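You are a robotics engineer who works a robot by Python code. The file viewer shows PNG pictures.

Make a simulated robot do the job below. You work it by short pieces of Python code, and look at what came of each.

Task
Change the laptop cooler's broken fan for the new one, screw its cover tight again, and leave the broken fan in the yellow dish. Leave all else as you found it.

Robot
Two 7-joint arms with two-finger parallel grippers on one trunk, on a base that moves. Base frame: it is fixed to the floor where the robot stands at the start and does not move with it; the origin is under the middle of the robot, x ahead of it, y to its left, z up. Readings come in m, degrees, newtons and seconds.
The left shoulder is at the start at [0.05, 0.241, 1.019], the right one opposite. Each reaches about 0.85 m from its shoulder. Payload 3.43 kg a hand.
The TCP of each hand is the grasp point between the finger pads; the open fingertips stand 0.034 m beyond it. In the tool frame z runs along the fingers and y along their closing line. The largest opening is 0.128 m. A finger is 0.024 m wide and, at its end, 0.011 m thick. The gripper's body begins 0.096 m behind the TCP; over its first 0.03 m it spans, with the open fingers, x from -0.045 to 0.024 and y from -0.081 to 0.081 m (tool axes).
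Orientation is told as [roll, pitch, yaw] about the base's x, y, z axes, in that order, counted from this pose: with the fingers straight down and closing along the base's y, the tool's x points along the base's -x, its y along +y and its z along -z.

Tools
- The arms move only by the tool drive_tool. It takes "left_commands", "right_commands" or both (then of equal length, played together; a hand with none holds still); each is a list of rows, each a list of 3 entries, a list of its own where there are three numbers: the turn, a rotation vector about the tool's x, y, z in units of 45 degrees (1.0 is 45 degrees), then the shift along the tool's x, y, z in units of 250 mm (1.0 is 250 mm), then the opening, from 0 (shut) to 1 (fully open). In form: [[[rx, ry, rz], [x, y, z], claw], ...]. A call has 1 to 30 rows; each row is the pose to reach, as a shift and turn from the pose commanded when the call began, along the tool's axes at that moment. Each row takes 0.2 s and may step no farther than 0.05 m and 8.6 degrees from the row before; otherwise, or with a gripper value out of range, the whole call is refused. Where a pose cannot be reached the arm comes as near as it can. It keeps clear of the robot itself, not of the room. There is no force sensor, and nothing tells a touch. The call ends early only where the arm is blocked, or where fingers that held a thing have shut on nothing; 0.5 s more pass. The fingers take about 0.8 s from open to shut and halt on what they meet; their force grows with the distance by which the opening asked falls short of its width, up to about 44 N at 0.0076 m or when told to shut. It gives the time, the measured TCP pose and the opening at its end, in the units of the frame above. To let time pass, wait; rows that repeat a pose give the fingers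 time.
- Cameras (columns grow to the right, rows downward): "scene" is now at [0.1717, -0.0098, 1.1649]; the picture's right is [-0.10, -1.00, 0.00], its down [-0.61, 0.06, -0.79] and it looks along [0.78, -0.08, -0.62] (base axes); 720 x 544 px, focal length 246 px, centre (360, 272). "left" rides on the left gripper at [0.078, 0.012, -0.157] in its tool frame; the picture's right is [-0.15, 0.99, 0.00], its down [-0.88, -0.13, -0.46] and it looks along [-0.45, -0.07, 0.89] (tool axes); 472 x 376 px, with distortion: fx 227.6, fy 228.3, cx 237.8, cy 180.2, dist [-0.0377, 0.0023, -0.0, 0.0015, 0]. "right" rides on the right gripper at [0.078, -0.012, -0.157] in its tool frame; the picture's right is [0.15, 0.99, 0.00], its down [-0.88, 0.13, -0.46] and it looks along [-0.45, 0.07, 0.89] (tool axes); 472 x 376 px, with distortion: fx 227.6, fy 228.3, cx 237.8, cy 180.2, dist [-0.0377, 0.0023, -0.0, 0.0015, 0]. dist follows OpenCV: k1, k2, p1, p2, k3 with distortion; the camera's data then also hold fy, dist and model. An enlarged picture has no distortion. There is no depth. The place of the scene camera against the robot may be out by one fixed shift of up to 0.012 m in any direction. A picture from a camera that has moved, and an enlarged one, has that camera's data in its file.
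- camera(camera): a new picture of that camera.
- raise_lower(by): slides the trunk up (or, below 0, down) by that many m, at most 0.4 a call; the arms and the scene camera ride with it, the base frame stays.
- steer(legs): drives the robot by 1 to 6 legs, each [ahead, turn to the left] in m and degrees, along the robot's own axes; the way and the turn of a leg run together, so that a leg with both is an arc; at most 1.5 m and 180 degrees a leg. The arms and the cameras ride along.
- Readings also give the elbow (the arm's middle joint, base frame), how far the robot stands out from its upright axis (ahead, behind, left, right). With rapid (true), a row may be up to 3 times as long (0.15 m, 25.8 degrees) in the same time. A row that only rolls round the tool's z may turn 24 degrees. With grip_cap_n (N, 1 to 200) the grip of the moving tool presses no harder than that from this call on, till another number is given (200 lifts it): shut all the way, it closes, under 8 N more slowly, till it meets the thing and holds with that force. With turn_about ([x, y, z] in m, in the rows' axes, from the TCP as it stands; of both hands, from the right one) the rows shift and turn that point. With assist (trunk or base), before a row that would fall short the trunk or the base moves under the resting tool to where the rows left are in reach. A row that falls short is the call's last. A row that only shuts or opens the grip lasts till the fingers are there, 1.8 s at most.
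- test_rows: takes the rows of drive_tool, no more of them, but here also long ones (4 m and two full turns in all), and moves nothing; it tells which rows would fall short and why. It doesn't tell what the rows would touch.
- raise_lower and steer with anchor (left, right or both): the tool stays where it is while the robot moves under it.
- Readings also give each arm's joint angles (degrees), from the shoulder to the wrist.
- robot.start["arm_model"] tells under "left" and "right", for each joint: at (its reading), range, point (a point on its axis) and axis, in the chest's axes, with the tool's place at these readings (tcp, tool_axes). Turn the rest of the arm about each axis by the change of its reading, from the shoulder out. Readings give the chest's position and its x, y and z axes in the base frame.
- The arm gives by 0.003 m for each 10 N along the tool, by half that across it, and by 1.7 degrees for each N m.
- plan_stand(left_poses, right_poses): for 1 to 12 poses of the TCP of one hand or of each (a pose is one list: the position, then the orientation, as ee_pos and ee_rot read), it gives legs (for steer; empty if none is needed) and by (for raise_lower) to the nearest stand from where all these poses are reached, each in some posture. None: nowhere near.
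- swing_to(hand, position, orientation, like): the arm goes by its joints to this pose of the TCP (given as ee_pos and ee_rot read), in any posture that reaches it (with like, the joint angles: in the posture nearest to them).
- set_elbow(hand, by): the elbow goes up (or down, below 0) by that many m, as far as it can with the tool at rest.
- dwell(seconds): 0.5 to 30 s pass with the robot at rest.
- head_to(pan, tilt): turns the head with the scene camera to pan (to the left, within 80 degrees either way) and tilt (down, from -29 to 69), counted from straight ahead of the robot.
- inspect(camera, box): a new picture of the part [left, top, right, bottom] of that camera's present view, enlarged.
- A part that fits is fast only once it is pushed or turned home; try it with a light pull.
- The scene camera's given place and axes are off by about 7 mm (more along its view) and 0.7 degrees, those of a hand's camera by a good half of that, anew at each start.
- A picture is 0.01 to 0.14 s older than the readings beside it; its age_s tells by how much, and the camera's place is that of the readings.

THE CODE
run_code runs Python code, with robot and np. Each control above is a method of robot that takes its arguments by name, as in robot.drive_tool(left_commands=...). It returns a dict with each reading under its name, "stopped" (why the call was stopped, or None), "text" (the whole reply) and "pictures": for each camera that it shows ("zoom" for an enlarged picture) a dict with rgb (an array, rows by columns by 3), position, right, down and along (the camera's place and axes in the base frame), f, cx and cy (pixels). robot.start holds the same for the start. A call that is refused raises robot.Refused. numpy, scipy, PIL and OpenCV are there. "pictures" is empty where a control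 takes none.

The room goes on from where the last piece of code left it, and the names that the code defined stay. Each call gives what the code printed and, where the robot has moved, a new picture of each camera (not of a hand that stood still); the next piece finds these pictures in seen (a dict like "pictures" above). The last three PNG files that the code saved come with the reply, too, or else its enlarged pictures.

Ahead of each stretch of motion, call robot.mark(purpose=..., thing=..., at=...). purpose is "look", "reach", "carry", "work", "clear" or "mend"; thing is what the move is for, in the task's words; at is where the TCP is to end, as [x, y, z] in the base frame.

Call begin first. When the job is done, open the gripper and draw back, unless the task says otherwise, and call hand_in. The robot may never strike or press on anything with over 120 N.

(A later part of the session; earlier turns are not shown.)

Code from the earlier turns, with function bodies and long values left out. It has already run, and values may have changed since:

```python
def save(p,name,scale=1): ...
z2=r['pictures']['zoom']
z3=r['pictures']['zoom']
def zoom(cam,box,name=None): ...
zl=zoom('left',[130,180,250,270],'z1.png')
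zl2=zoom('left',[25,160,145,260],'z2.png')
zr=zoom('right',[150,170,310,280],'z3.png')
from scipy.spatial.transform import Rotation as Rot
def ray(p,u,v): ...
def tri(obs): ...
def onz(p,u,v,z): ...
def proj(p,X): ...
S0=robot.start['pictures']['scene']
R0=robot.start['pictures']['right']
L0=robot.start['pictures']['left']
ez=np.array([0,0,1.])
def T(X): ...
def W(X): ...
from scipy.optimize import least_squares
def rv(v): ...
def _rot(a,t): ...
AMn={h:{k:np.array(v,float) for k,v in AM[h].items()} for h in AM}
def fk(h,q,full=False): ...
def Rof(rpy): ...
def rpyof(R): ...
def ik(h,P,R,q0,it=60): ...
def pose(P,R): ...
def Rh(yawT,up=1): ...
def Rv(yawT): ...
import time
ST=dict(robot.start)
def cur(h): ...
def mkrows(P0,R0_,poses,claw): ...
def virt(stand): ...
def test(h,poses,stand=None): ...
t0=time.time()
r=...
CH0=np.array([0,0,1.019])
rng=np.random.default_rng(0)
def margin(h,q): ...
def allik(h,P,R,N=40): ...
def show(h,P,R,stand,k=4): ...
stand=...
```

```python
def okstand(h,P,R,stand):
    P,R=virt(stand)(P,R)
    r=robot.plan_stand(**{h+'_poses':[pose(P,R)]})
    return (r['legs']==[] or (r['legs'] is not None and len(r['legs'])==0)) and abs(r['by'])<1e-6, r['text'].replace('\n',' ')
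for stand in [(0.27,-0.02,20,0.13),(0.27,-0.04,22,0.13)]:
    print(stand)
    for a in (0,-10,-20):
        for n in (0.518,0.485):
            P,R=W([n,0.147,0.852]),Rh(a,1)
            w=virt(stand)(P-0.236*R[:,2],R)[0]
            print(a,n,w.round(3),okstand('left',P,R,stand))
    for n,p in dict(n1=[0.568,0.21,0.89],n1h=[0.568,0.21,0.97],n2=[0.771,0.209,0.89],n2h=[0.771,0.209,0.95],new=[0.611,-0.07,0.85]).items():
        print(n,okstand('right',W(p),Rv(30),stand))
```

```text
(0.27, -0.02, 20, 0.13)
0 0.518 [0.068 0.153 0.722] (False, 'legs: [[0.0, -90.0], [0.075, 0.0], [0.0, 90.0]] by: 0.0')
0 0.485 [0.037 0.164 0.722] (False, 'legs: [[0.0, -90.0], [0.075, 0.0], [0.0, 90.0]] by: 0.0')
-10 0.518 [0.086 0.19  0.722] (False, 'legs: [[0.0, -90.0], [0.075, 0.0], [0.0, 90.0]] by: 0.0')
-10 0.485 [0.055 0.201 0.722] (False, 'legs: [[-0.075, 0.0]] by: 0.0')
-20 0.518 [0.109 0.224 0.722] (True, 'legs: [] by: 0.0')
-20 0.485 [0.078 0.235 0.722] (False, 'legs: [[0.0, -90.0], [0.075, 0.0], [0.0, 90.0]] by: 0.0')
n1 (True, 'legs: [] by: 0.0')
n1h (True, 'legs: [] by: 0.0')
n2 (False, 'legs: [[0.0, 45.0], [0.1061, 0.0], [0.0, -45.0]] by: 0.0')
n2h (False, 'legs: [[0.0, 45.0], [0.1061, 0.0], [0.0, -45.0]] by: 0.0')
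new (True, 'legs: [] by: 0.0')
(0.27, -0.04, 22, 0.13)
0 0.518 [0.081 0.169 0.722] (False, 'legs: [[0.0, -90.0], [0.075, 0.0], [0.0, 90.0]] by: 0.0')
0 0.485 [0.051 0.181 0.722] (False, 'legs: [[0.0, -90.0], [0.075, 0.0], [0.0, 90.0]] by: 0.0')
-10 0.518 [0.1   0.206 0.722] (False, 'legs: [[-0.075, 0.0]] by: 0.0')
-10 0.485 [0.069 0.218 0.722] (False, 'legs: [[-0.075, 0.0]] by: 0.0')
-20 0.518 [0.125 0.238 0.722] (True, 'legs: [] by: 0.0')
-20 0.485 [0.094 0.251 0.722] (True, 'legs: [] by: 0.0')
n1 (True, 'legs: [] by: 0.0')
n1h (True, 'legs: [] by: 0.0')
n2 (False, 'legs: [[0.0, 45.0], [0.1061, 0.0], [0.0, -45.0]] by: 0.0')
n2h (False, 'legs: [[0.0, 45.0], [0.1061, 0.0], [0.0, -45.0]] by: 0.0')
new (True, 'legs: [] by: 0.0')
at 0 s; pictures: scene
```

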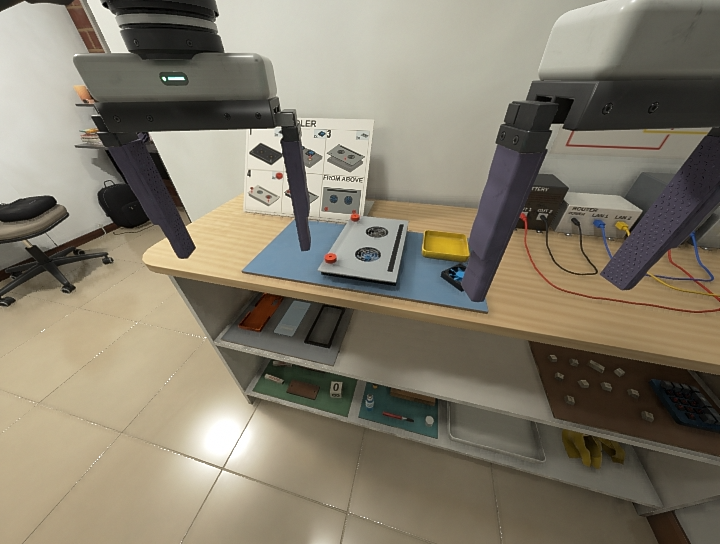

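```python
def reach(h,P,R,stand):
    t=test(h,[(P,R)],stand)['text']
    return 'ok' if 'short' not in t else ('other' if 'another posture of the arm reaches' in t else t[t.find('degrees;'):][:150])
for stand in [(0.27,-0.02,20,0.13),(0.29,-0.03,24,0.11),(0.30,-0.04,25,0.11)]:
    print(stand)
    for a in (-10,-20,-25):
        for n in (0.518,0.49):
            P,R=W([n,0.147+0.1*np.sin(np.radians(-a))*0.3,0.852]),Rh(a,1)
            w=virt(stand)(P-0.236*R[:,2],R)[0]
            print(a,n,w.round(3),okstand('left',P,R,stand)[0],reach('left',P,R,stand))
    for n,p in dict(n1=[0.568,0.21,0.89],n2=[0.771,0.209,0.89],n2h=[0.771,0.209,0.95],new=[0.611,-0.07,0.85]).items():
        w=virt(stand)(W(p)+0.236*ez,Rv(0))[0]-CH0
        print(n,w.round(3),np.linalg.norm(w-[0.05,-0.241,0]).round(3),okstand('right',W(p),Rv(30),stand)[0],reach('right',W(p),Rv(30),stand))
```

```text
(0.27, -0.02, 20, 0.13)
-10 0.518 [0.088 0.195 0.722] False degrees; no clear posture reaches the last pose from here; it does with the base -0.1 m ahead and 0.0 to the left; it does with the tool turned by [-5
-10 0.49 [0.061 0.205 0.722] False degrees; no clear posture reaches the last pose from here; it does with the base -0.1 m ahead and 0.0 to the left; it does with the tool turned by [-5
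-20 0.518 [0.113 0.233 0.722] True other
-20 0.49 [0.087 0.243 0.722] True other
-25 0.518 [0.128 0.251 0.722] True other
-25 0.49 [0.101 0.26  0.722] True other
n1 [ 0.359  0.114 -0.023] 0.471 True other
n2 [ 0.549  0.044 -0.023] 0.575 False other
n2h [0.549 0.044 0.037] 0.576 False other
new [ 0.303 -0.164 -0.063] 0.272 True ok
(0.29, -0.03, 24, 0.11)
-10 0.518 [0.087 0.206 0.742] False degrees; no clear posture reaches the last pose from here; it does with the base -0.1 m ahead and 0.0 to the left; it does with the tool turned by [-6
-10 0.49 [0.061 0.217 0.742] False degrees; no clear posture reaches the last pose from here; it does with the base -0.1 m ahead and 0.0 to the left; it does with the tool turned by [-6
-20 0.518 [0.115 0.242 0.742] True other
-20 0.49 [0.089 0.254 0.742] True other
-25 0.518 [0.131 0.259 0.742] True other
-25 0.49 [0.105 0.27  0.742] True other
n1 [ 0.352  0.106 -0.003] 0.46 True other
n2 [ 0.537  0.023 -0.003] 0.553 False other
n2h [0.537 0.023 0.057] 0.556 False other
new [ 0.277 -0.167 -0.043] 0.243 True ok
(0.3, -0.04, 25, 0.11)
-10 0.518 [0.085 0.217 0.742] False degrees; the last pose is in reach with the trunk moved by -0.05 m; with assist the robot looks for a place from which the rows are in reach)
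-10 0.49 [0.06  0.229 0.742] False degrees; no clear posture reaches the last pose from here; it does with the base -0.1 m ahead and 0.0 to the left; it does with the tool turned by [-6
-20 0.518 [0.114 0.254 0.742] True other
-20 0.49 [0.089 0.265 0.742] True other
-25 0.518 [0.13  0.27  0.742] True other
-25 0.49 [0.105 0.281 0.742] True other
n1 [ 0.349  0.113 -0.003] 0.463 True other
n2 [ 0.532  0.027 -0.003] 0.551 False other
n2h [0.532 0.027 0.057] 0.554 False other
new [ 0.269 -0.159 -0.043] 0.238 True ok
at 0 s; pictures: scene
```

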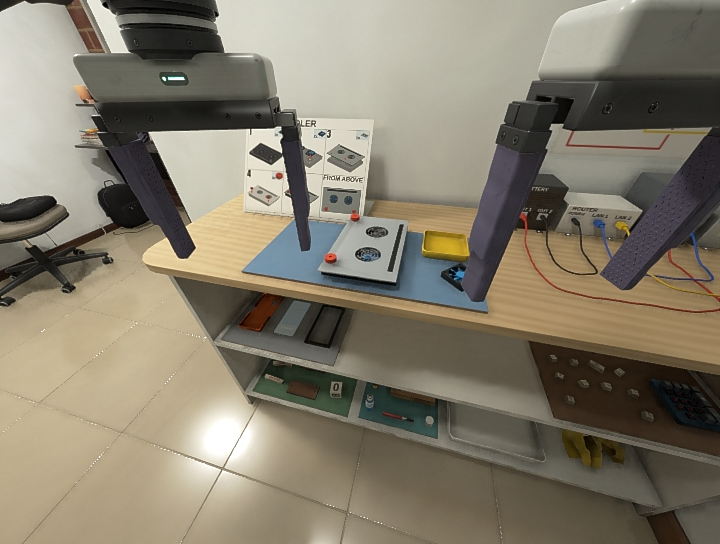

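```python
stand=(0.275,-0.025,22,0.12)
LOG=[]
def upd(r,quiet=False):
    for k,v in r.items():
        if k not in('pictures','text'): ST[k]=v
    LOG.append({k:v for k,v in r.items() if k not in('pictures',)})
    if not quiet: print(r['text'])
    return r
Pv,Rv_=virt(stand)(W([0.495,0.25,0.93]),Rh(-25,1))
Pv=Pv+[0,0,0.12]
q,e=ik('left',Pv-CH0-[0,0,0.12],Rv_,[15,70,-80,130,-98,-45,35]);print(Pv,q,e)
q0=AMn['left']['at']
for s in np.linspace(0,1,6): 
    p,r=fk('left',q0+(q-q0)*s);print(p+CH0+[0,0,0.12],r[:,2])
def legs_end(legs,x=0,y=0,h=0):
    for d,a in legs:
        a=np.radians(a)
        c=d*(np.sinc(a/2/np.pi));x+=c*np.cos(h+a/2);y+=c*np.sin(h+a/2);h+=a
    return np.array([x,y,np.degrees(h)])
goal=np.r_[W([0.275,-0.025,0])[:2],22-19.2]
s=least_squares(lambda v:(legs_end([[0.04,v[0]],[v[1],0],[0.05,v[2]]])-goal)*[1,1,0.01],[-29,0.2,32]).x
LEGS=[[0.04,float(s[0])],[float(s[1]),0],[0.05,float(s[2])]];print(LEGS)
if e<1e-3 and margin('left',q).min()>5:
    robot.mark(purpose='reach',thing="laptop cooler's cover",at=[float(x) for x in W([0.495,0.25,0.93])])
    upd(robot.raise_lower(by=0.12))
    upd(robot.swing_to(hand='left',position=[float(x) for x in Pv],orientation=[float(x) for x in rpyof(Rv_)],like=[float(x) for x in q]))
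```

```text
[0.307  0.1726 0.93  ] [  16.4873   91.6064  -81.9334  138.7695 -114.7822  -43.3383   64.5017] 5.224629855629865e-05
[0.4297 0.0974 1.1497] [ 0.0007 -0.0006 -1.    ]
[0.4886 0.0776 1.0221] [ 0.0794 -0.3934 -0.9159]
[0.5002 0.0828 0.923 ] [ 0.2417 -0.6413 -0.7282]
[0.4626 0.1078 0.868 ] [ 0.4242 -0.7551 -0.5   ]
[0.3892 0.14   0.8703] [ 0.5754 -0.7775 -0.254 ]
[0.307  0.1726 0.93  ] [ 0.6819 -0.7314 -0.    ]
[[0.04, -29.309116669334845], [0.18941695346961374, 0], [0.05, 32.10911666961116]]
time: 2.0
left_ee_pos: [0.4298, 0.0982, 1.1494]
left_ee_rot: [0.1, 0.1, 0.0]
left_opening: 0.1278
left_joint angles: [114.9, 23.7, -78.5, 85.6, -67.2, 112.0, -111.2]
left_elbow: [0.3111, 0.3462, 1.2664]
right_ee_pos: [0.3151, -0.1985, 1.1604]
right_ee_rot: [0.0, 0.0, -0.1]
right_opening: 0.1279
right_joint angles: [-14.7, 139.8, 51.0, 112.5, -36.2, 91.0, -127.2]
right_elbow: [0.1247, -0.4303, 1.3742]
trunk travel left (down, up): [-0.311, 0.09]
robot x, y, heading: [-0.0029, 0.001, 0.2]
stands out: [0.475, 0.28, 0.414, 0.501]
chest position: [-0.0009, -0.0, 1.1385]
chest axes: [[1.0, 0.0, -0.0001], [0.0, 1.0, 0.0], [0.0001, 0.0, 1.0]]
head pan, tilt: [-5.5, 38.1]
time: 6.2
left_ee_pos: [0.3068, 0.1732, 0.9308]
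left_ee_rot: [90.1, 0.2, -136.9]
left_opening: 0.1278
left_joint angles: [16.5, 91.4, -82.1, 138.7, -114.6, -43.5, 64.0]
left_elbow: [0.054, 0.5509, 1.13]
right_ee_pos: [0.3163, -0.1981, 1.1621]
right_ee_rot: [0.0, 0.0, -0.1]
right_opening: 0.1279
right_joint angles: [-14.6, 139.8, 50.9, 112.5, -36.1, 91.0, -127.3]
right_elbow: [0.1237, -0.428, 1.3746]
trunk travel left (down, up): [-0.311, 0.09]
robot x, y, heading: [-0.0029, 0.001, 0.2]
stands out: [0.363, 0.28, 0.614, 0.5]
chest position: [-0.001, -0.0, 1.1388]
chest axes: [[1.0, 0.0, 0.0], [0.0, 1.0, 0.0], [0.0, 0.0, 1.0]]
head pan, tilt: [-5.5, 38.1]
at 6 s; pictures: scene, right, left
```

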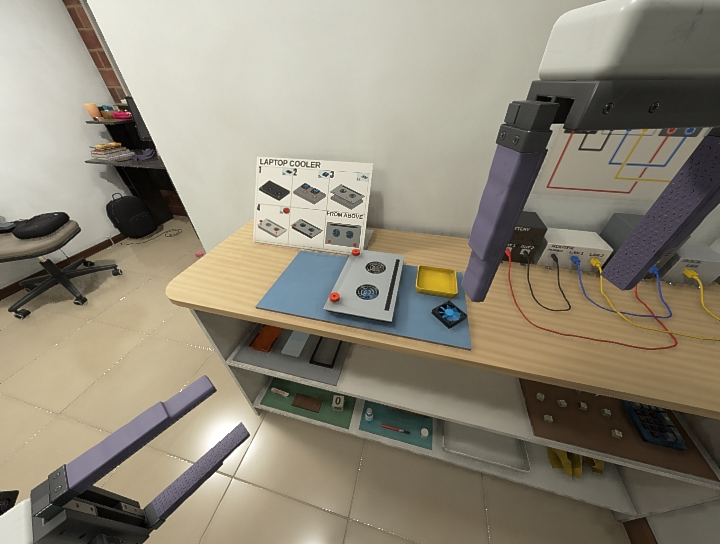

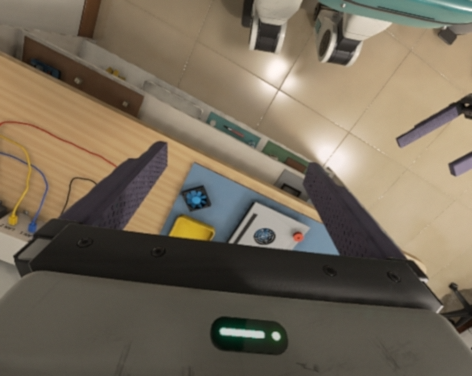

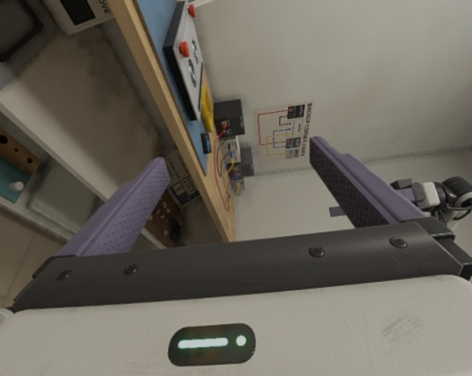

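```python
V={}
V['A']=dict(s=z2,s2=z3,l=zl,l2=zl2,r=zr,S=S0,L=L0,R=R0)
CMD={'left':(Pv.copy(),Rv_.copy())}
V['B']=dict(S=seen['scene'],L=seen['left'],R=seen['right'])
V['B']['sheet']=zoom('scene',[248,152,380,255],'z1.png')
V['B']['s']=zoom('scene',[305,240,425,330])
V['B']['s2']=zoom('scene',[390,255,510,355])
V['B']['l']=zoom('left',[140,0,240,125],'z2.png')
V['B']['r']=zoom('right',[222,190,316,262])
V['B']['r2']=zoom('right',[155,160,255,245])
V['B']['sf']=zoom('scene',[130,365,260,470],'z3.png')
# finger tips for calibration
for h in ('left','right'):
    V['B'][h+'f1']=zoom(h,[100,130,180,194] if h=='right' else [100,145,180,209])
    V['B'][h+'f2']=zoom(h,[295,150,375,214] if h=='right' else [298,125,378,189])
```

```text
at 6 s; pictures: z1.png, z2.png, z3.png
```

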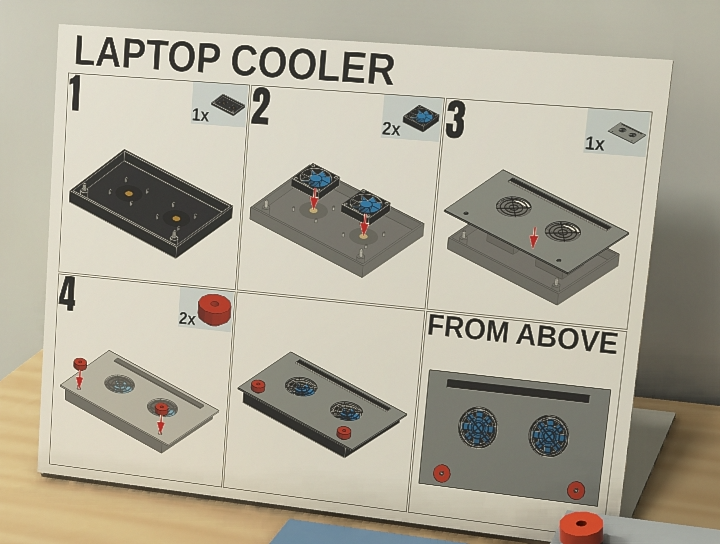

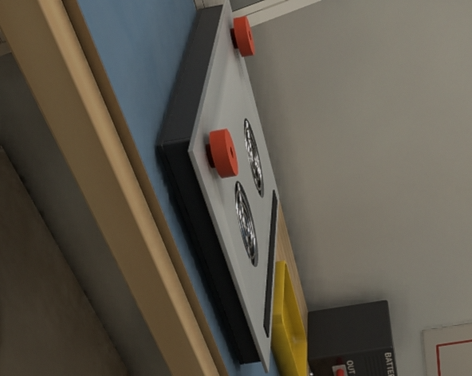

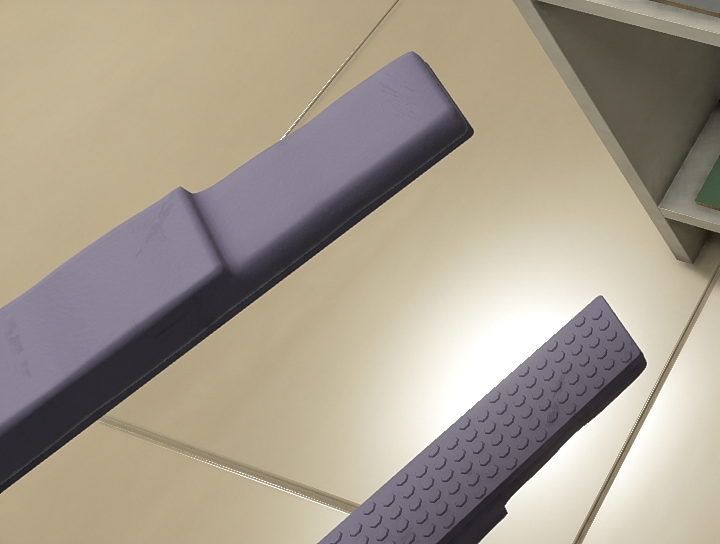

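```python
def sweep(legs,pts):
    out=[];st=[0,0,0]
    for d,a in legs:
        for s in np.linspace(0,1,11)[1:]:
            e=legs_end([[d*s,a*s]],st[0],st[1],np.radians(st[2]))
            out.append(T(pts@rv([0,0,np.radians(e[2])]).T+[e[0],e[1],0]))
        st=e
    return np.array(out)
P,R=CMD['left']
pts=np.array([P+R@[0.012,-0.02,0.034],P+R@[0.024,-0.081,-0.096],[0.19,-0.165,0.45],[0.19,0.165,0.45]])
s=least_squares(lambda v:(legs_end([[0.04,v[0]],[v[1],v[2]]])-goal)*[1,1,0.01],[-45,0.2,45]).x
LEGS=[[0.04,float(s[0])],[float(s[1]),float(s[2])]];print(LEGS)
sw=sweep(LEGS,pts);print(sw[:,:,0].max(0));print(sw[-1])
B=V['B']
print(T(tri([(B['l'],188,150),(z2,88,402),(zl,350,130)])[0]),T(tri([(B['l'],268,372),(z2,538,471),(zr,322,210)])[0]))
print(onz(B['R'],266,52,0.43),onz(B['R'],340,66,0.43))
```

```text
[[0.04, -51.19665544499542], [0.24648215010798372, 53.996655445009964]]
[0.532  0.4361 0.513  0.3894]
[[ 0.5309  0.2465  0.91  ]
 [ 0.4181  0.3123  0.849 ]
 [ 0.513  -0.1068  0.45  ]
 [ 0.3894  0.1992  0.45  ]]
[0.5472 0.2329 0.8377] [0.5487 0.0632 0.8374]
[ 0.186  -0.1198  0.43  ] [0.1886 0.1475 0.43  ]
at 6 s; pictures: none, as the robot has not moved
```

```python
robot.mark(purpose='reach',thing="laptop cooler's cover",at=[float(x) for x in W([0.495,0.25,0.93])])
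upd(robot.drive_tool(left_commands=[[[0,0,0],[0,0,0],0.014/0.128]]),True)
upd(robot.steer(legs=LEGS))
upd(robot.head_to(pan=0,tilt=62),True)
```

```text
time: 16.5
left_ee_pos: [0.5364, 0.0309, 0.9297]
left_ee_rot: [90.2, 0.0, -142.0]
left_opening: 0.0135
left_joint angles: [16.4, 91.5, -82.0, 138.6, -115.0, -43.6, 64.5]
left_elbow: [0.3185, 0.4305, 1.1268]
right_ee_pos: [0.5125, -0.3387, 1.1607]
right_ee_rot: [0.0, 0.0, -5.1]
right_opening: 0.1279
right_joint angles: [-14.6, 139.9, 50.9, 112.5, -36.1, 91.0, -127.3]
right_elbow: [0.3016, -0.5516, 1.3754]
trunk travel left (down, up): [-0.311, 0.09]
robot x, y, heading: [0.2136, -0.1154, -5.0]
stands out: [0.364, 0.28, 0.614, 0.5]
chest position: [0.2156, -0.1126, 1.1398]
chest axes: [[0.9961, -0.0881, 0.0], [0.0881, 0.9961, 0.0], [0.0, 0.0, 1.0]]
head pan, tilt: [-5.5, 38.1]
stopped in leg 2: the robot was blocked (the scanner: something stands in the base's way); the commanded pose is now the measured one
at 18 s; pictures: scene, right, left
```

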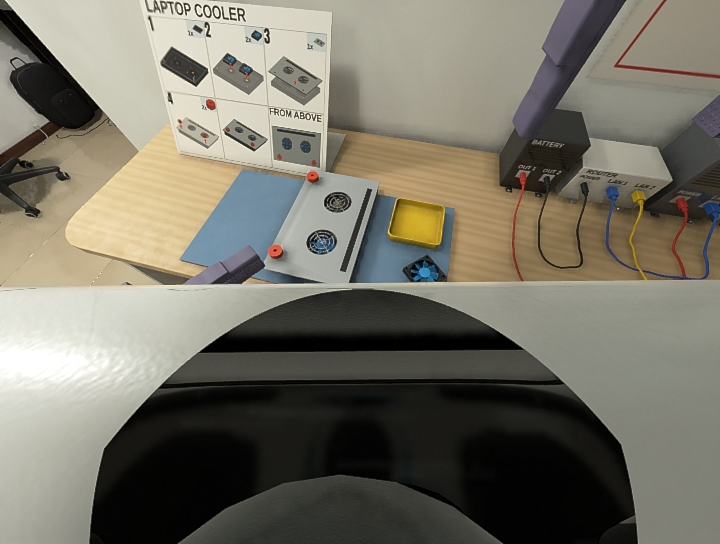

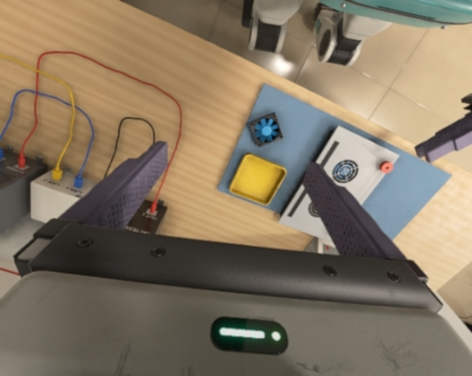

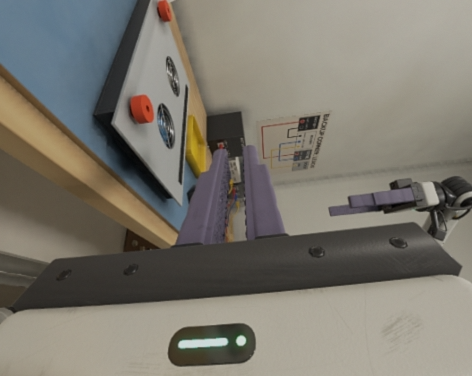

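```python
C=V['C']=dict(S=seen['scene'],L=seen['left'],R=seen['right'])
print({k:v for k,v in C['S'].items() if k!='rgb'})
Rc=np.array(ST['chest axes']);print(Rc@(C['S']['position']-ST['chest position']), np.array(B['S']['position'])-[-0.001,0,1.1388])
C['s']=zoom('scene',[245,165,405,286],'z1.png')
C['s2']=zoom('scene',[360,192,480,283])
C['l']=zoom('left',[70,0,250,210],'z2.png')
C['r']=zoom('right',[265,120,415,240],'z3.png')
C['r2']=zoom('right',[200,100,330,210])
for k,v in ST.items():
    if k not in ('pictures','arm_model','text'): print(k,v)
```

```text
{'position': array([ 0.3588, -0.1259,  1.2478]), 'right': array([-0.0882, -0.9961,  0.    ]), 'down': array([-0.879 ,  0.0779, -0.4705]), 'along': array([ 0.4687, -0.0415, -0.8824]), 'f': 245.7, 'cx': 360.0, 'cy': 272.0, 'age_s': 0.038}
[ 0.1438 -0.0006  0.108 ] [ 0.1727 -0.0098  0.1461]
stopped None
time 17.7
left_ee_pos [0.5364, 0.0309, 0.9297]
left_ee_rot [90.2, 0.0, -142.0]
left_opening 0.0135
left_joint angles [16.4, 91.5, -82.0, 138.6, -115.0, -43.6, 64.5]
left_elbow [0.3185, 0.4305, 1.1268]
right_ee_pos [0.5125, -0.3387, 1.1607]
right_ee_rot [0.0, 0.0, -5.1]
right_opening 0.1279
right_joint angles [-14.6, 139.9, 50.9, 112.5, -36.1, 91.0, -127.3]
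right_elbow [0.3016, -0.5516, 1.3754]
trunk travel left (down, up) [-0.311, 0.09]
robot x, y, heading [0.2136, -0.1154, -5.0]
stands out [0.364, 0.28, 0.614, 0.5]
chest position [0.2156, -0.1126, 1.1398]
chest axes [[0.9961, -0.0881, 0.0], [0.0881, 0.9961, 0.0], [0.0, 0.0, 1.0]]
head pan, tilt [0.0, 61.9]
left joints allow a turn about the tool's z of [230.0, -100.0]
stopped in leg 2 the robot was blocked (the scanner: something stands in the base's way); the commanded pose is now the measured one
at 18 s; pictures: z1.png, z2.png, z3.png
```

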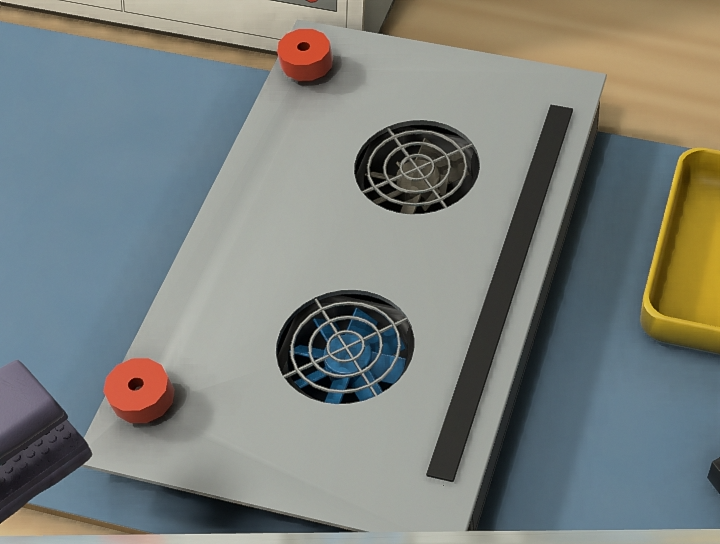

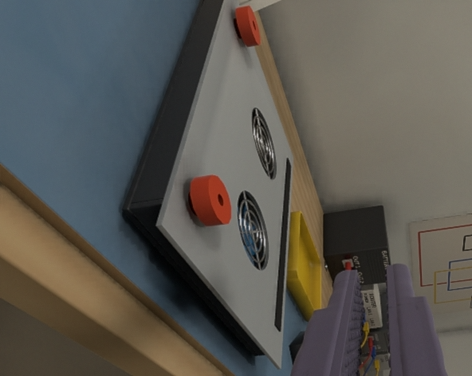

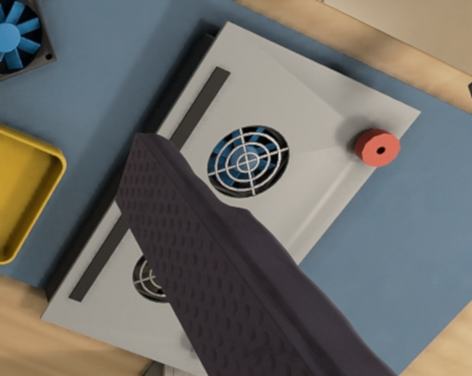

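```python
save(B['s'],'z1.png');save(B['r'],'z2.png',2);save(C['r'],'z3.png',2)
```

```text
at 18 s; pictures: z1.png, z2.png, z3.png
```

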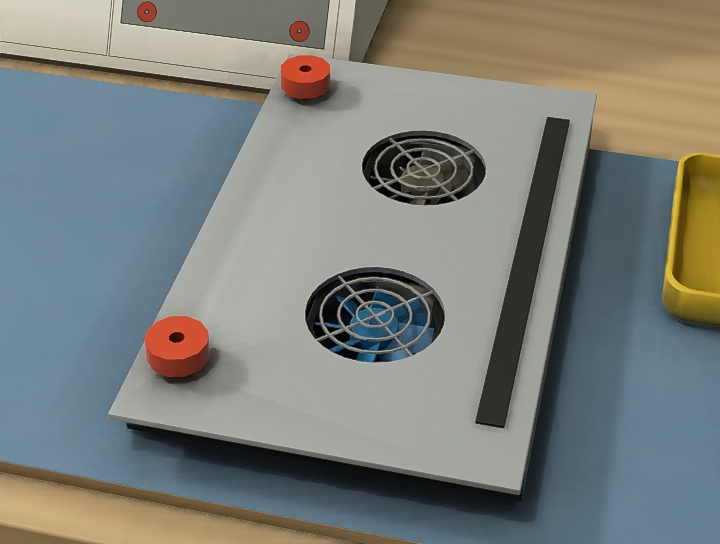

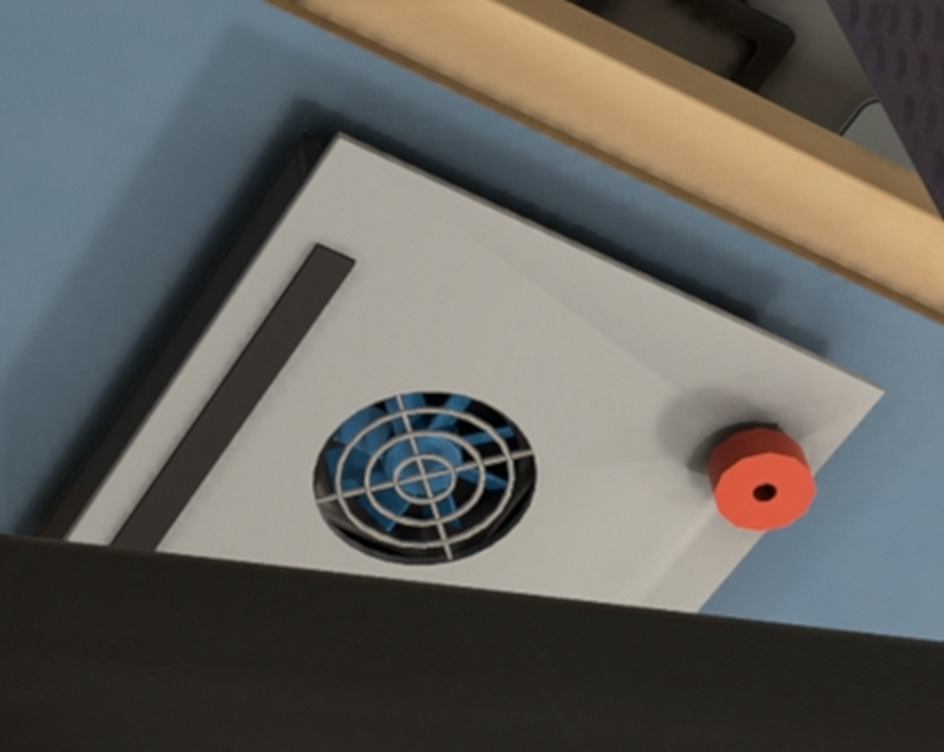

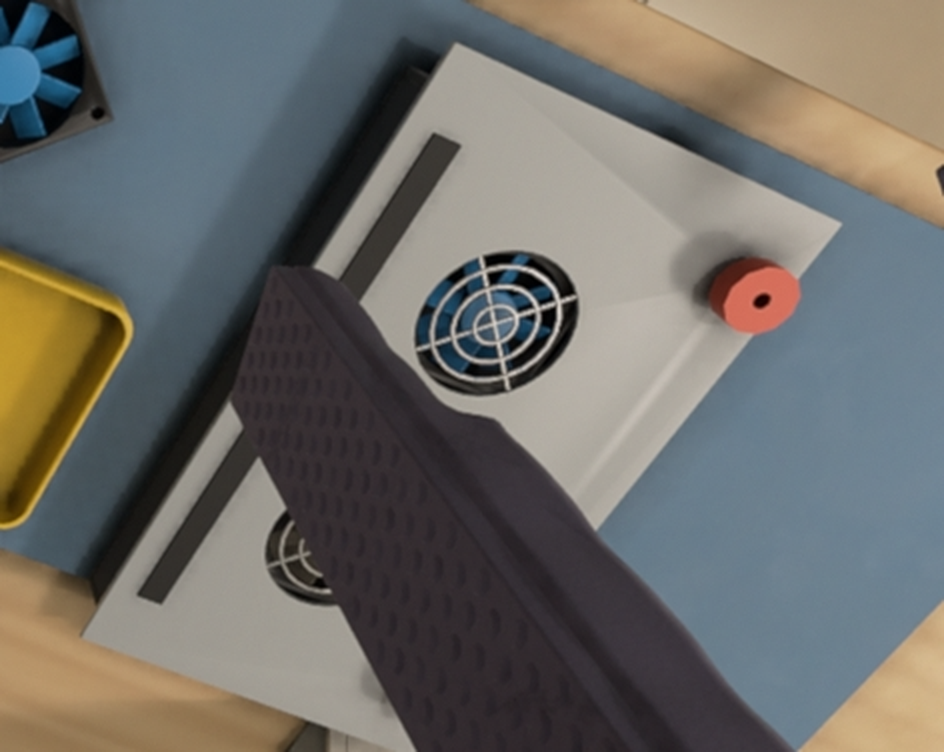

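```python
save(B['s2'],'z1.png');save(C['s2'],'z2.png');save(C['r2'],'z3.png',2)
```

```text
at 18 s; pictures: z1.png, z2.png, z3.png
```

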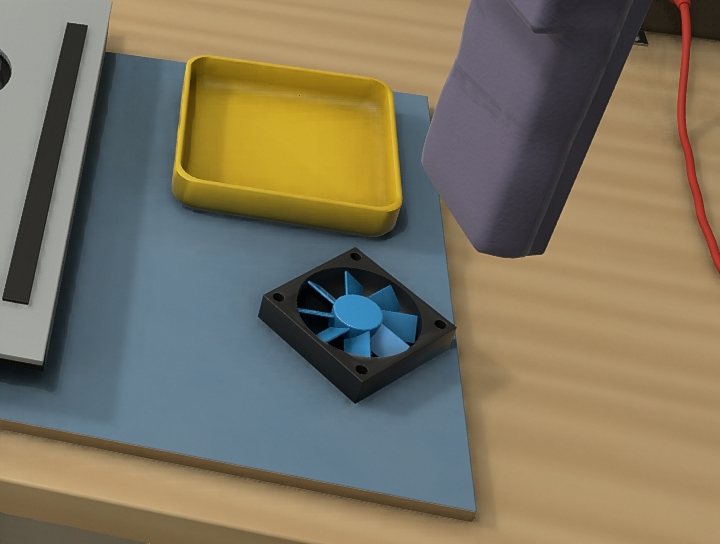

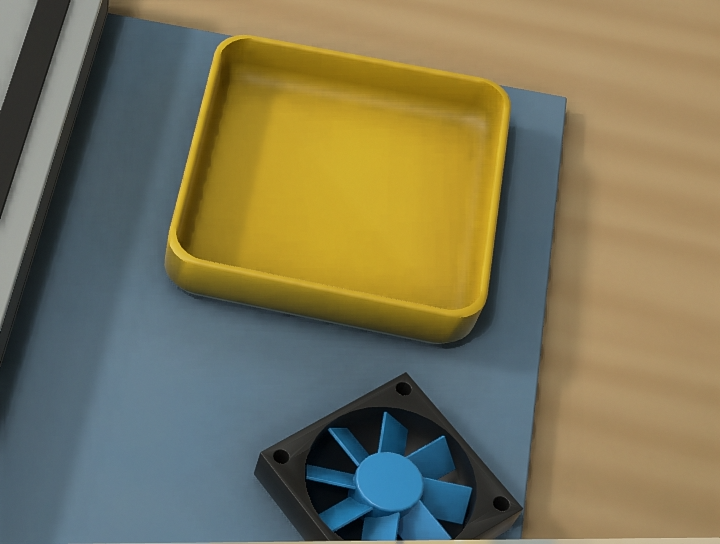

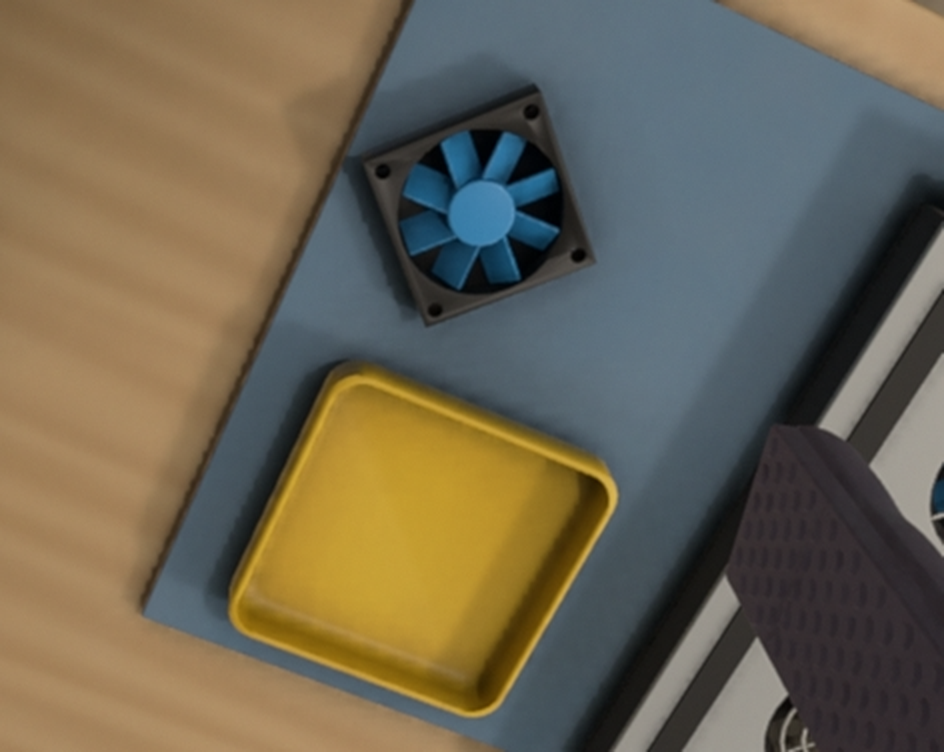

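```python
A=V['A']
OBS=[]  # (view, cam, pic, name, u, v)
def add(view,cam,pic,d,s=1):
    for n,(u,v) in d.items(): OBS.append((view,cam,pic,n,u/s,v/s))
add('A','s',A['s'],dict(n1=(162,323),n2=(303,91),NL=(88,402),NR=(538,470),FR=(610,120),g1=(378,312),g2=(428,183)))
add('A','s',A['s2'],dict(hL=(277,309),hF=(363,270),hub=(363,322),mNR=(515,527)))
add('A','l',A['l'],dict(n1=(297,202),NL=(350,131),g1=(147,232)))
add('A','l',A['l2'],dict(hN=(149,133),hL=(228,199),hF=(169,238),hR=(90,177),hub=(160,187),mNR=(59,15)))
add('A','r',A['r'],dict(hN=(129,165),hL=(154,220),hR=(64,183),hub=(110,201),mNR=(100,71),NR=(322,211)))
add('B','s',B['s2'],dict(hN=(361,369),hL=(278,297),hF=(355,256),hR=(440,324),hub=(357,312),mNR=(475,513),mFR=(428,96)))
add('C','s',C['s2'],dict(hL=(281,456),hF=(403,388),hR=(500,503),hub=(389,482),mFR=(566,97)))
add('C','r',C['r2'],dict(hN=(531.5,111),hL=(578.5,255.5),hF=(435,310),hR=(382.5,171.5),hub=(481,213),mFR=(143,614)),2)
add('B','s',B['s'],dict(n1=(176,337),n2=(305,68),NL=(108,414),NR=(520,490),FR=(596,94),g1=(374,314),g2=(423,167)))
add('B','r',B['r'],dict(NR=(339,135),NL=(884,392),n1=(764,491),g1=(424,476)),2)
add('C','r',C['r'],dict(NR=(456,43),NL=(842,224),FR=(82,636),n1=(761.5,300.5),g1=(496,323)),2)
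add('C','s',C['s'],dict(n1=(135,384),n2=(303,46),FR=(606,74),g1=(346,346),g2=(417,166)))
add('C','l',C['l'],dict(n1=(221,200),n2=(254,26),NL=(159,225),NR=(281,368)))
add('B','l',B['l'],dict(n1=(229,152),NL=(190,150),NR=(269,372)))
TOBS=[] # points fixed on a tool: (view, cam, pic, hand, xyz in tool, u, v, sigma m)
TP={}   # view -> hand -> (P,R) as read
STAND={'A':0,'B':0,'C':1}
SAMEZ=[['NL','NR','FR'],['n1','n2'],['g1','g2'],['hN','hL','hF','hR'],['mNR','mFR']]
def camR(p):
    M=np.c_[p['right'],p['down'],p['along']];u,_,vt=np.linalg.svd(M);return u@vt
def corr(p,cam,par,view=None):
    R=camR(p);m=par['m'+cam];o=np.array(p['position'])+R@m[:3];R=R@rv(m[3:])
    if cam=='s': o=o+par['sh']
    if view is not None and 'v'+view+cam in par:
        w=par['v'+view+cam];o=o+w[:3];R=rv(w[3:])@R
        k='st%d'%STAND[view]
        if k in par:
            s=par[k];Q=rv([0,0,s[2]]);o=Q@o+[s[0],s[1],0];R=Q@R
    q=dict(p);q.update(position=o,right=R[:,0],down=R[:,1],along=R[:,2]);return q
def BA(ref,verbose=True,extra=None):
    x0={};sg={}
    for c in 'slr':
        x0['m'+c]=np.zeros(6);sg['m'+c]=np.array([.004,.004,.006]+[np.radians(.45)]*3)*(1 if c=='s' else .6)
    x0['sh']=np.zeros(3);sg['sh']=np.ones(3)*.005
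    for v,c in sorted({(o[0],o[1]) for o in OBS}):
        x0['v'+v+c]=np.zeros(6);sg['v'+v+c]=np.array([.0007]*3+[np.radians(.08)]*3)
    for s in set(STAND.values())-{ref}: x0['st%d'%s]=np.zeros(3);sg['st%d'%s]=np.array([.001,.001,np.radians(.1)])
    names=sorted({o[3] for o in OBS})
    for n in names:
        ob=[(o[2],o[4],o[5]) for o in OBS if o[3]==n]
        x0[n]=tri(ob)[0] if len(ob)>1 else onz(*ob[0],0.84);sg[n]=np.ones(3)*.1
    keys=list(x0);ix=np.cumsum([0]+[len(x0[k]) for k in keys]);X0=np.concatenate([x0[k] for k in keys]);SG=np.concatenate([sg[k] for k in keys])
    un=lambda x:{k:x[ix[i]:ix[i+1]] for i,k in enumerate(keys)}
    def res(y):
        par=un(X0+y*SG);r=[];cache={}
        for v,c,p,n,u,w in OBS:
            if id(p) not in cache: cache[id(p)]=corr(p,c,par,v)
            r.append((proj(cache[id(p)],par[n])-[u,w])/0.8)
        for v,c,p,h,xt,u,w,s in TOBS:
            own=(c==h[0]);pc=corr(p,c,par,None if own else v);P,R=TP[v][h];X=P+R@xt
            if not own and 'v'+v+h[0] in par: X=X+par['v'+v+h[0]][:3]
            r.append((proj(pc,X)-[u,w])*np.linalg.norm(X-pc['position'])/p['f']/s)
        for g in SAMEZ:
            z=np.array([par[n][2] for n in g if n in par]);r.append((z-z.mean())/.0002)
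        if extra: r.append(extra(par))
        r.append(y);return np.concatenate(r)
    s=least_squares(res,np.zeros(len(X0)),method='lm')
    par=un(X0+s.x*SG);sd=un(np.sqrt(np.diag(np.linalg.inv(s.jac.T@s.jac)))*SG)
    if verbose:
        e=s.fun[:2*len(OBS)].reshape(-1,2)*.8;print('rms px',np.sqrt((e**2).mean()).round(2),[(o[0],o[1],o[3],x.round(1)) for o,x in zip(OBS,e) if np.abs(x).max()>1.8])
        if TOBS: print('tool res',s.fun[2*len(OBS):2*len(OBS)+2*len(TOBS)].round(1))
        for k in ('ms','ml','mr'): print(k,par[k][:3],np.degrees(par[k][3:]).round(2),'sd',sd[k][:3],np.degrees(sd[k][3:]).round(2))
        print('sh',par['sh'],[par[k] for k in par if k.startswith('st') and k[2:].isdigit()])
        for n in names: print(n,T(par[n]),sd[n])
    return par
t0=time.time();PAR=BA(1);print(time.time()-t0)
```

```text
rms px 0.56 [('A', 's', 'hub', array([3.7, 0.9]))]
ms [0.0018 0.0021 0.0044] [-0.36 -0.02  0.52] sd [0.0032 0.0022 0.0026] [0.12 0.17 0.12]
ml [ 0.001  -0.0002  0.003 ] [-0.19 -0.3  -0.26] sd [0.0015 0.001  0.0021] [0.13 0.14 0.13]
mr [-0.0002 -0.0007 -0.0035] [ 0.19 -0.27 -0.1 ] sd [0.0019 0.0016 0.0021] [0.16 0.16 0.13]
sh [-0.0048 -0.0024 -0.0022] [array([ 0.0002, -0.0001,  0.0012])]
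FR [0.8245 0.0579 0.8333] [0.0016 0.0019 0.0016]
NL [0.5486 0.2306 0.8332] [0.001  0.0017 0.0016]
NR [0.5468 0.0609 0.8334] [0.0009 0.0017 0.0016]
g1 [0.6322 0.1368 0.8326] [0.0011 0.0017 0.0016]
g2 [0.7421 0.1356 0.8326] [0.0014 0.0018 0.0017]
hF [ 0.6534 -0.0741  0.8222] [0.001  0.0019 0.0016]
hL [ 0.6186 -0.0385  0.8222] [0.001  0.0018 0.0016]
hN [ 0.5829 -0.0735  0.8222] [0.001  0.0018 0.0016]
hR [ 0.618  -0.1089  0.8222] [0.001  0.0019 0.0016]
hub [ 0.6179 -0.0733  0.8216] [0.001  0.0019 0.0016]
mFR [ 0.8094 -0.1227  0.8065] [0.0014 0.0023 0.0017]
mNR [ 0.5311 -0.1192  0.8064] [0.0011 0.0019 0.0017]
n1 [0.583  0.2113 0.8489] [0.001  0.0017 0.0016]
n2 [0.7914 0.2083 0.849 ] [0.0016 0.0018 0.0016]
1.1301915645599365
at 18 s; pictures: none, as the robot has not moved
```

```python
OBS=[o for o in OBS if not(o[0]=='A' and o[1]=='s' and o[3]=='hub')]
robot.mark(purpose='reach',thing="cover's thumb nuts",at=[float(x) for x in PAR['n1']+[0,0,0.08]])
upd(robot.steer(legs=[[0,19]]))
upd(robot.head_to(pan=-14,tilt=42),True)
```

```text
time: 19.3
left_ee_pos: [0.4732, 0.1271, 0.9302]
left_ee_rot: [90.1, 0.1, -123.4]
left_opening: 0.0135
left_joint angles: [16.4, 91.5, -82.0, 138.6, -115.0, -43.6, 64.5]
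left_elbow: [0.1401, 0.435, 1.1291]
right_ee_pos: [0.57, -0.2306, 1.161]
right_ee_rot: [-0.1, 0.0, 13.6]
right_opening: 0.1279
right_joint angles: [-14.7, 139.9, 50.9, 112.4, -36.1, 91.0, -127.3]
right_elbow: [0.4386, -0.5008, 1.3767]
trunk travel left (down, up): [-0.311, 0.09]
robot x, y, heading: [0.2141, -0.1162, 13.3]
stands out: [0.364, 0.28, 0.614, 0.5]
chest position: [0.2156, -0.1128, 1.1398]
chest axes: [[0.9719, 0.2356, 0.0], [-0.2356, 0.9719, 0.0002], [0.0, -0.0002, 1.0]]
head pan, tilt: [0.0, 61.9]
at 20 s; pictures: scene, right, left
```

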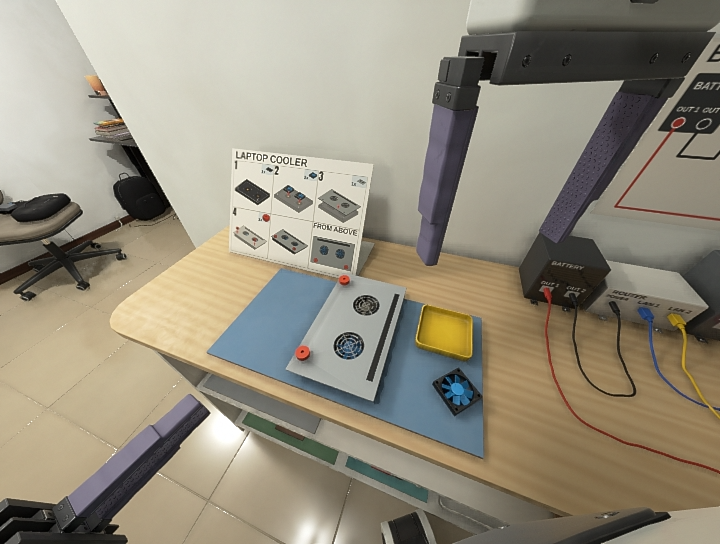

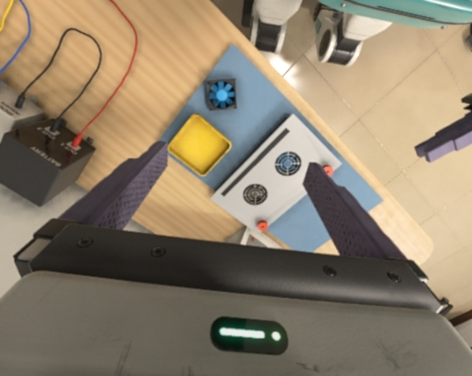

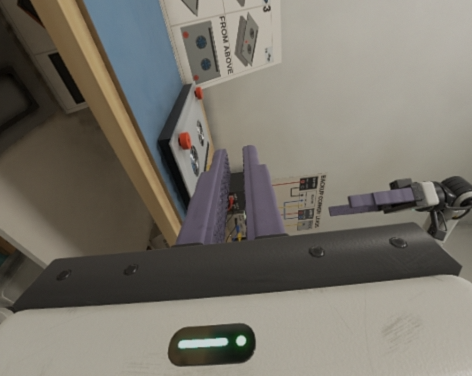

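```python
D=V['D']=dict(S=seen['scene'],L=seen['left'],R=seen['right']);STAND['D']=2
TP['D']={h:cur(h) for h in('left','right')}
TP['B']={h:(np.array(LOG[1][h+'_ee_pos']),Rof(LOG[1][h+'_ee_rot'])) for h in('left','right')}
D['s']=zoom('scene',[270,265,440,405],'z1.png')
D['s2']=zoom('scene',[385,330,545,465])
D['r']=zoom('right',[200,108,355,238]);save(D['r'],'z2.png',2)
D['r2']=zoom('right',[160,38,280,134])
D['l']=zoom('left',[135,78,265,182]);save(D['l'],'z3.png',2)
D['lf']=zoom('left',[195,135,275,199])
D['sf']=zoom('scene',[120,380,240,470])
D['sfr']=zoom('scene',[380,190,500,280])
CMD={h:cur(h) for h in('left','right')}
def chest(): return np.array(ST['chest position']),np.array(ST['chest axes']).T
def ikw(h,P,R,q0=None):
    o,Q=chest();return ik(h,Q.T@(P-o),Q.T@R,ST[h+'_joint angles'] if q0 is None else q0)
def fkw(h,q):
    o,Q=chest();p,r,pts,_=fk(h,q,True);return o+Q@p,Q@r,pts@Q.T+o
for a in (0,-5,-10,-15,-20):
    ps=[(W([0.495,0.20,0.86]),Rh(a)),(W([0.50,0.15,0.832]),Rh(a)),(W([0.528,0.147,0.832]),Rh(a)),(W([0.528,0.147,0.875]),Rh(a)),(W([0.51,0.34,0.875]),Rh(a))]
    print(a,test('left',ps)['text'],ikw('left',*ps[2])[0].round())
```

```text
0 left hand would fall short: row 2, 3, 4 (row 2: the arm would meet the robot's body; short by 0.048 m and 0.0 degrees; another posture of the arm reaches the last pose; with assist the robot looks for a place from which the rows are in reach) [ 10.  38. -83. 120. -81. -50.   9.]
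-5 left hand would fall short: row 2, 4 (row 2: the arm would meet the robot's body; short by 0.02 m and 0.0 degrees; another posture of the arm reaches the last pose; with assist the robot looks for a place from which the rows are in reach) [ 12.  41. -82. 120. -83. -44.  13.]
-10 every row is in reach [ 13.  44. -82. 120. -85. -38.  19.]
-15 every row is in reach [ 15.  46. -81. 120. -90. -32.  26.]
-20 every row is in reach [ 18.  48. -81. 119. -97. -28.  35.]
at 20 s; pictures: scene, z1.png, z2.png, z3.png
```

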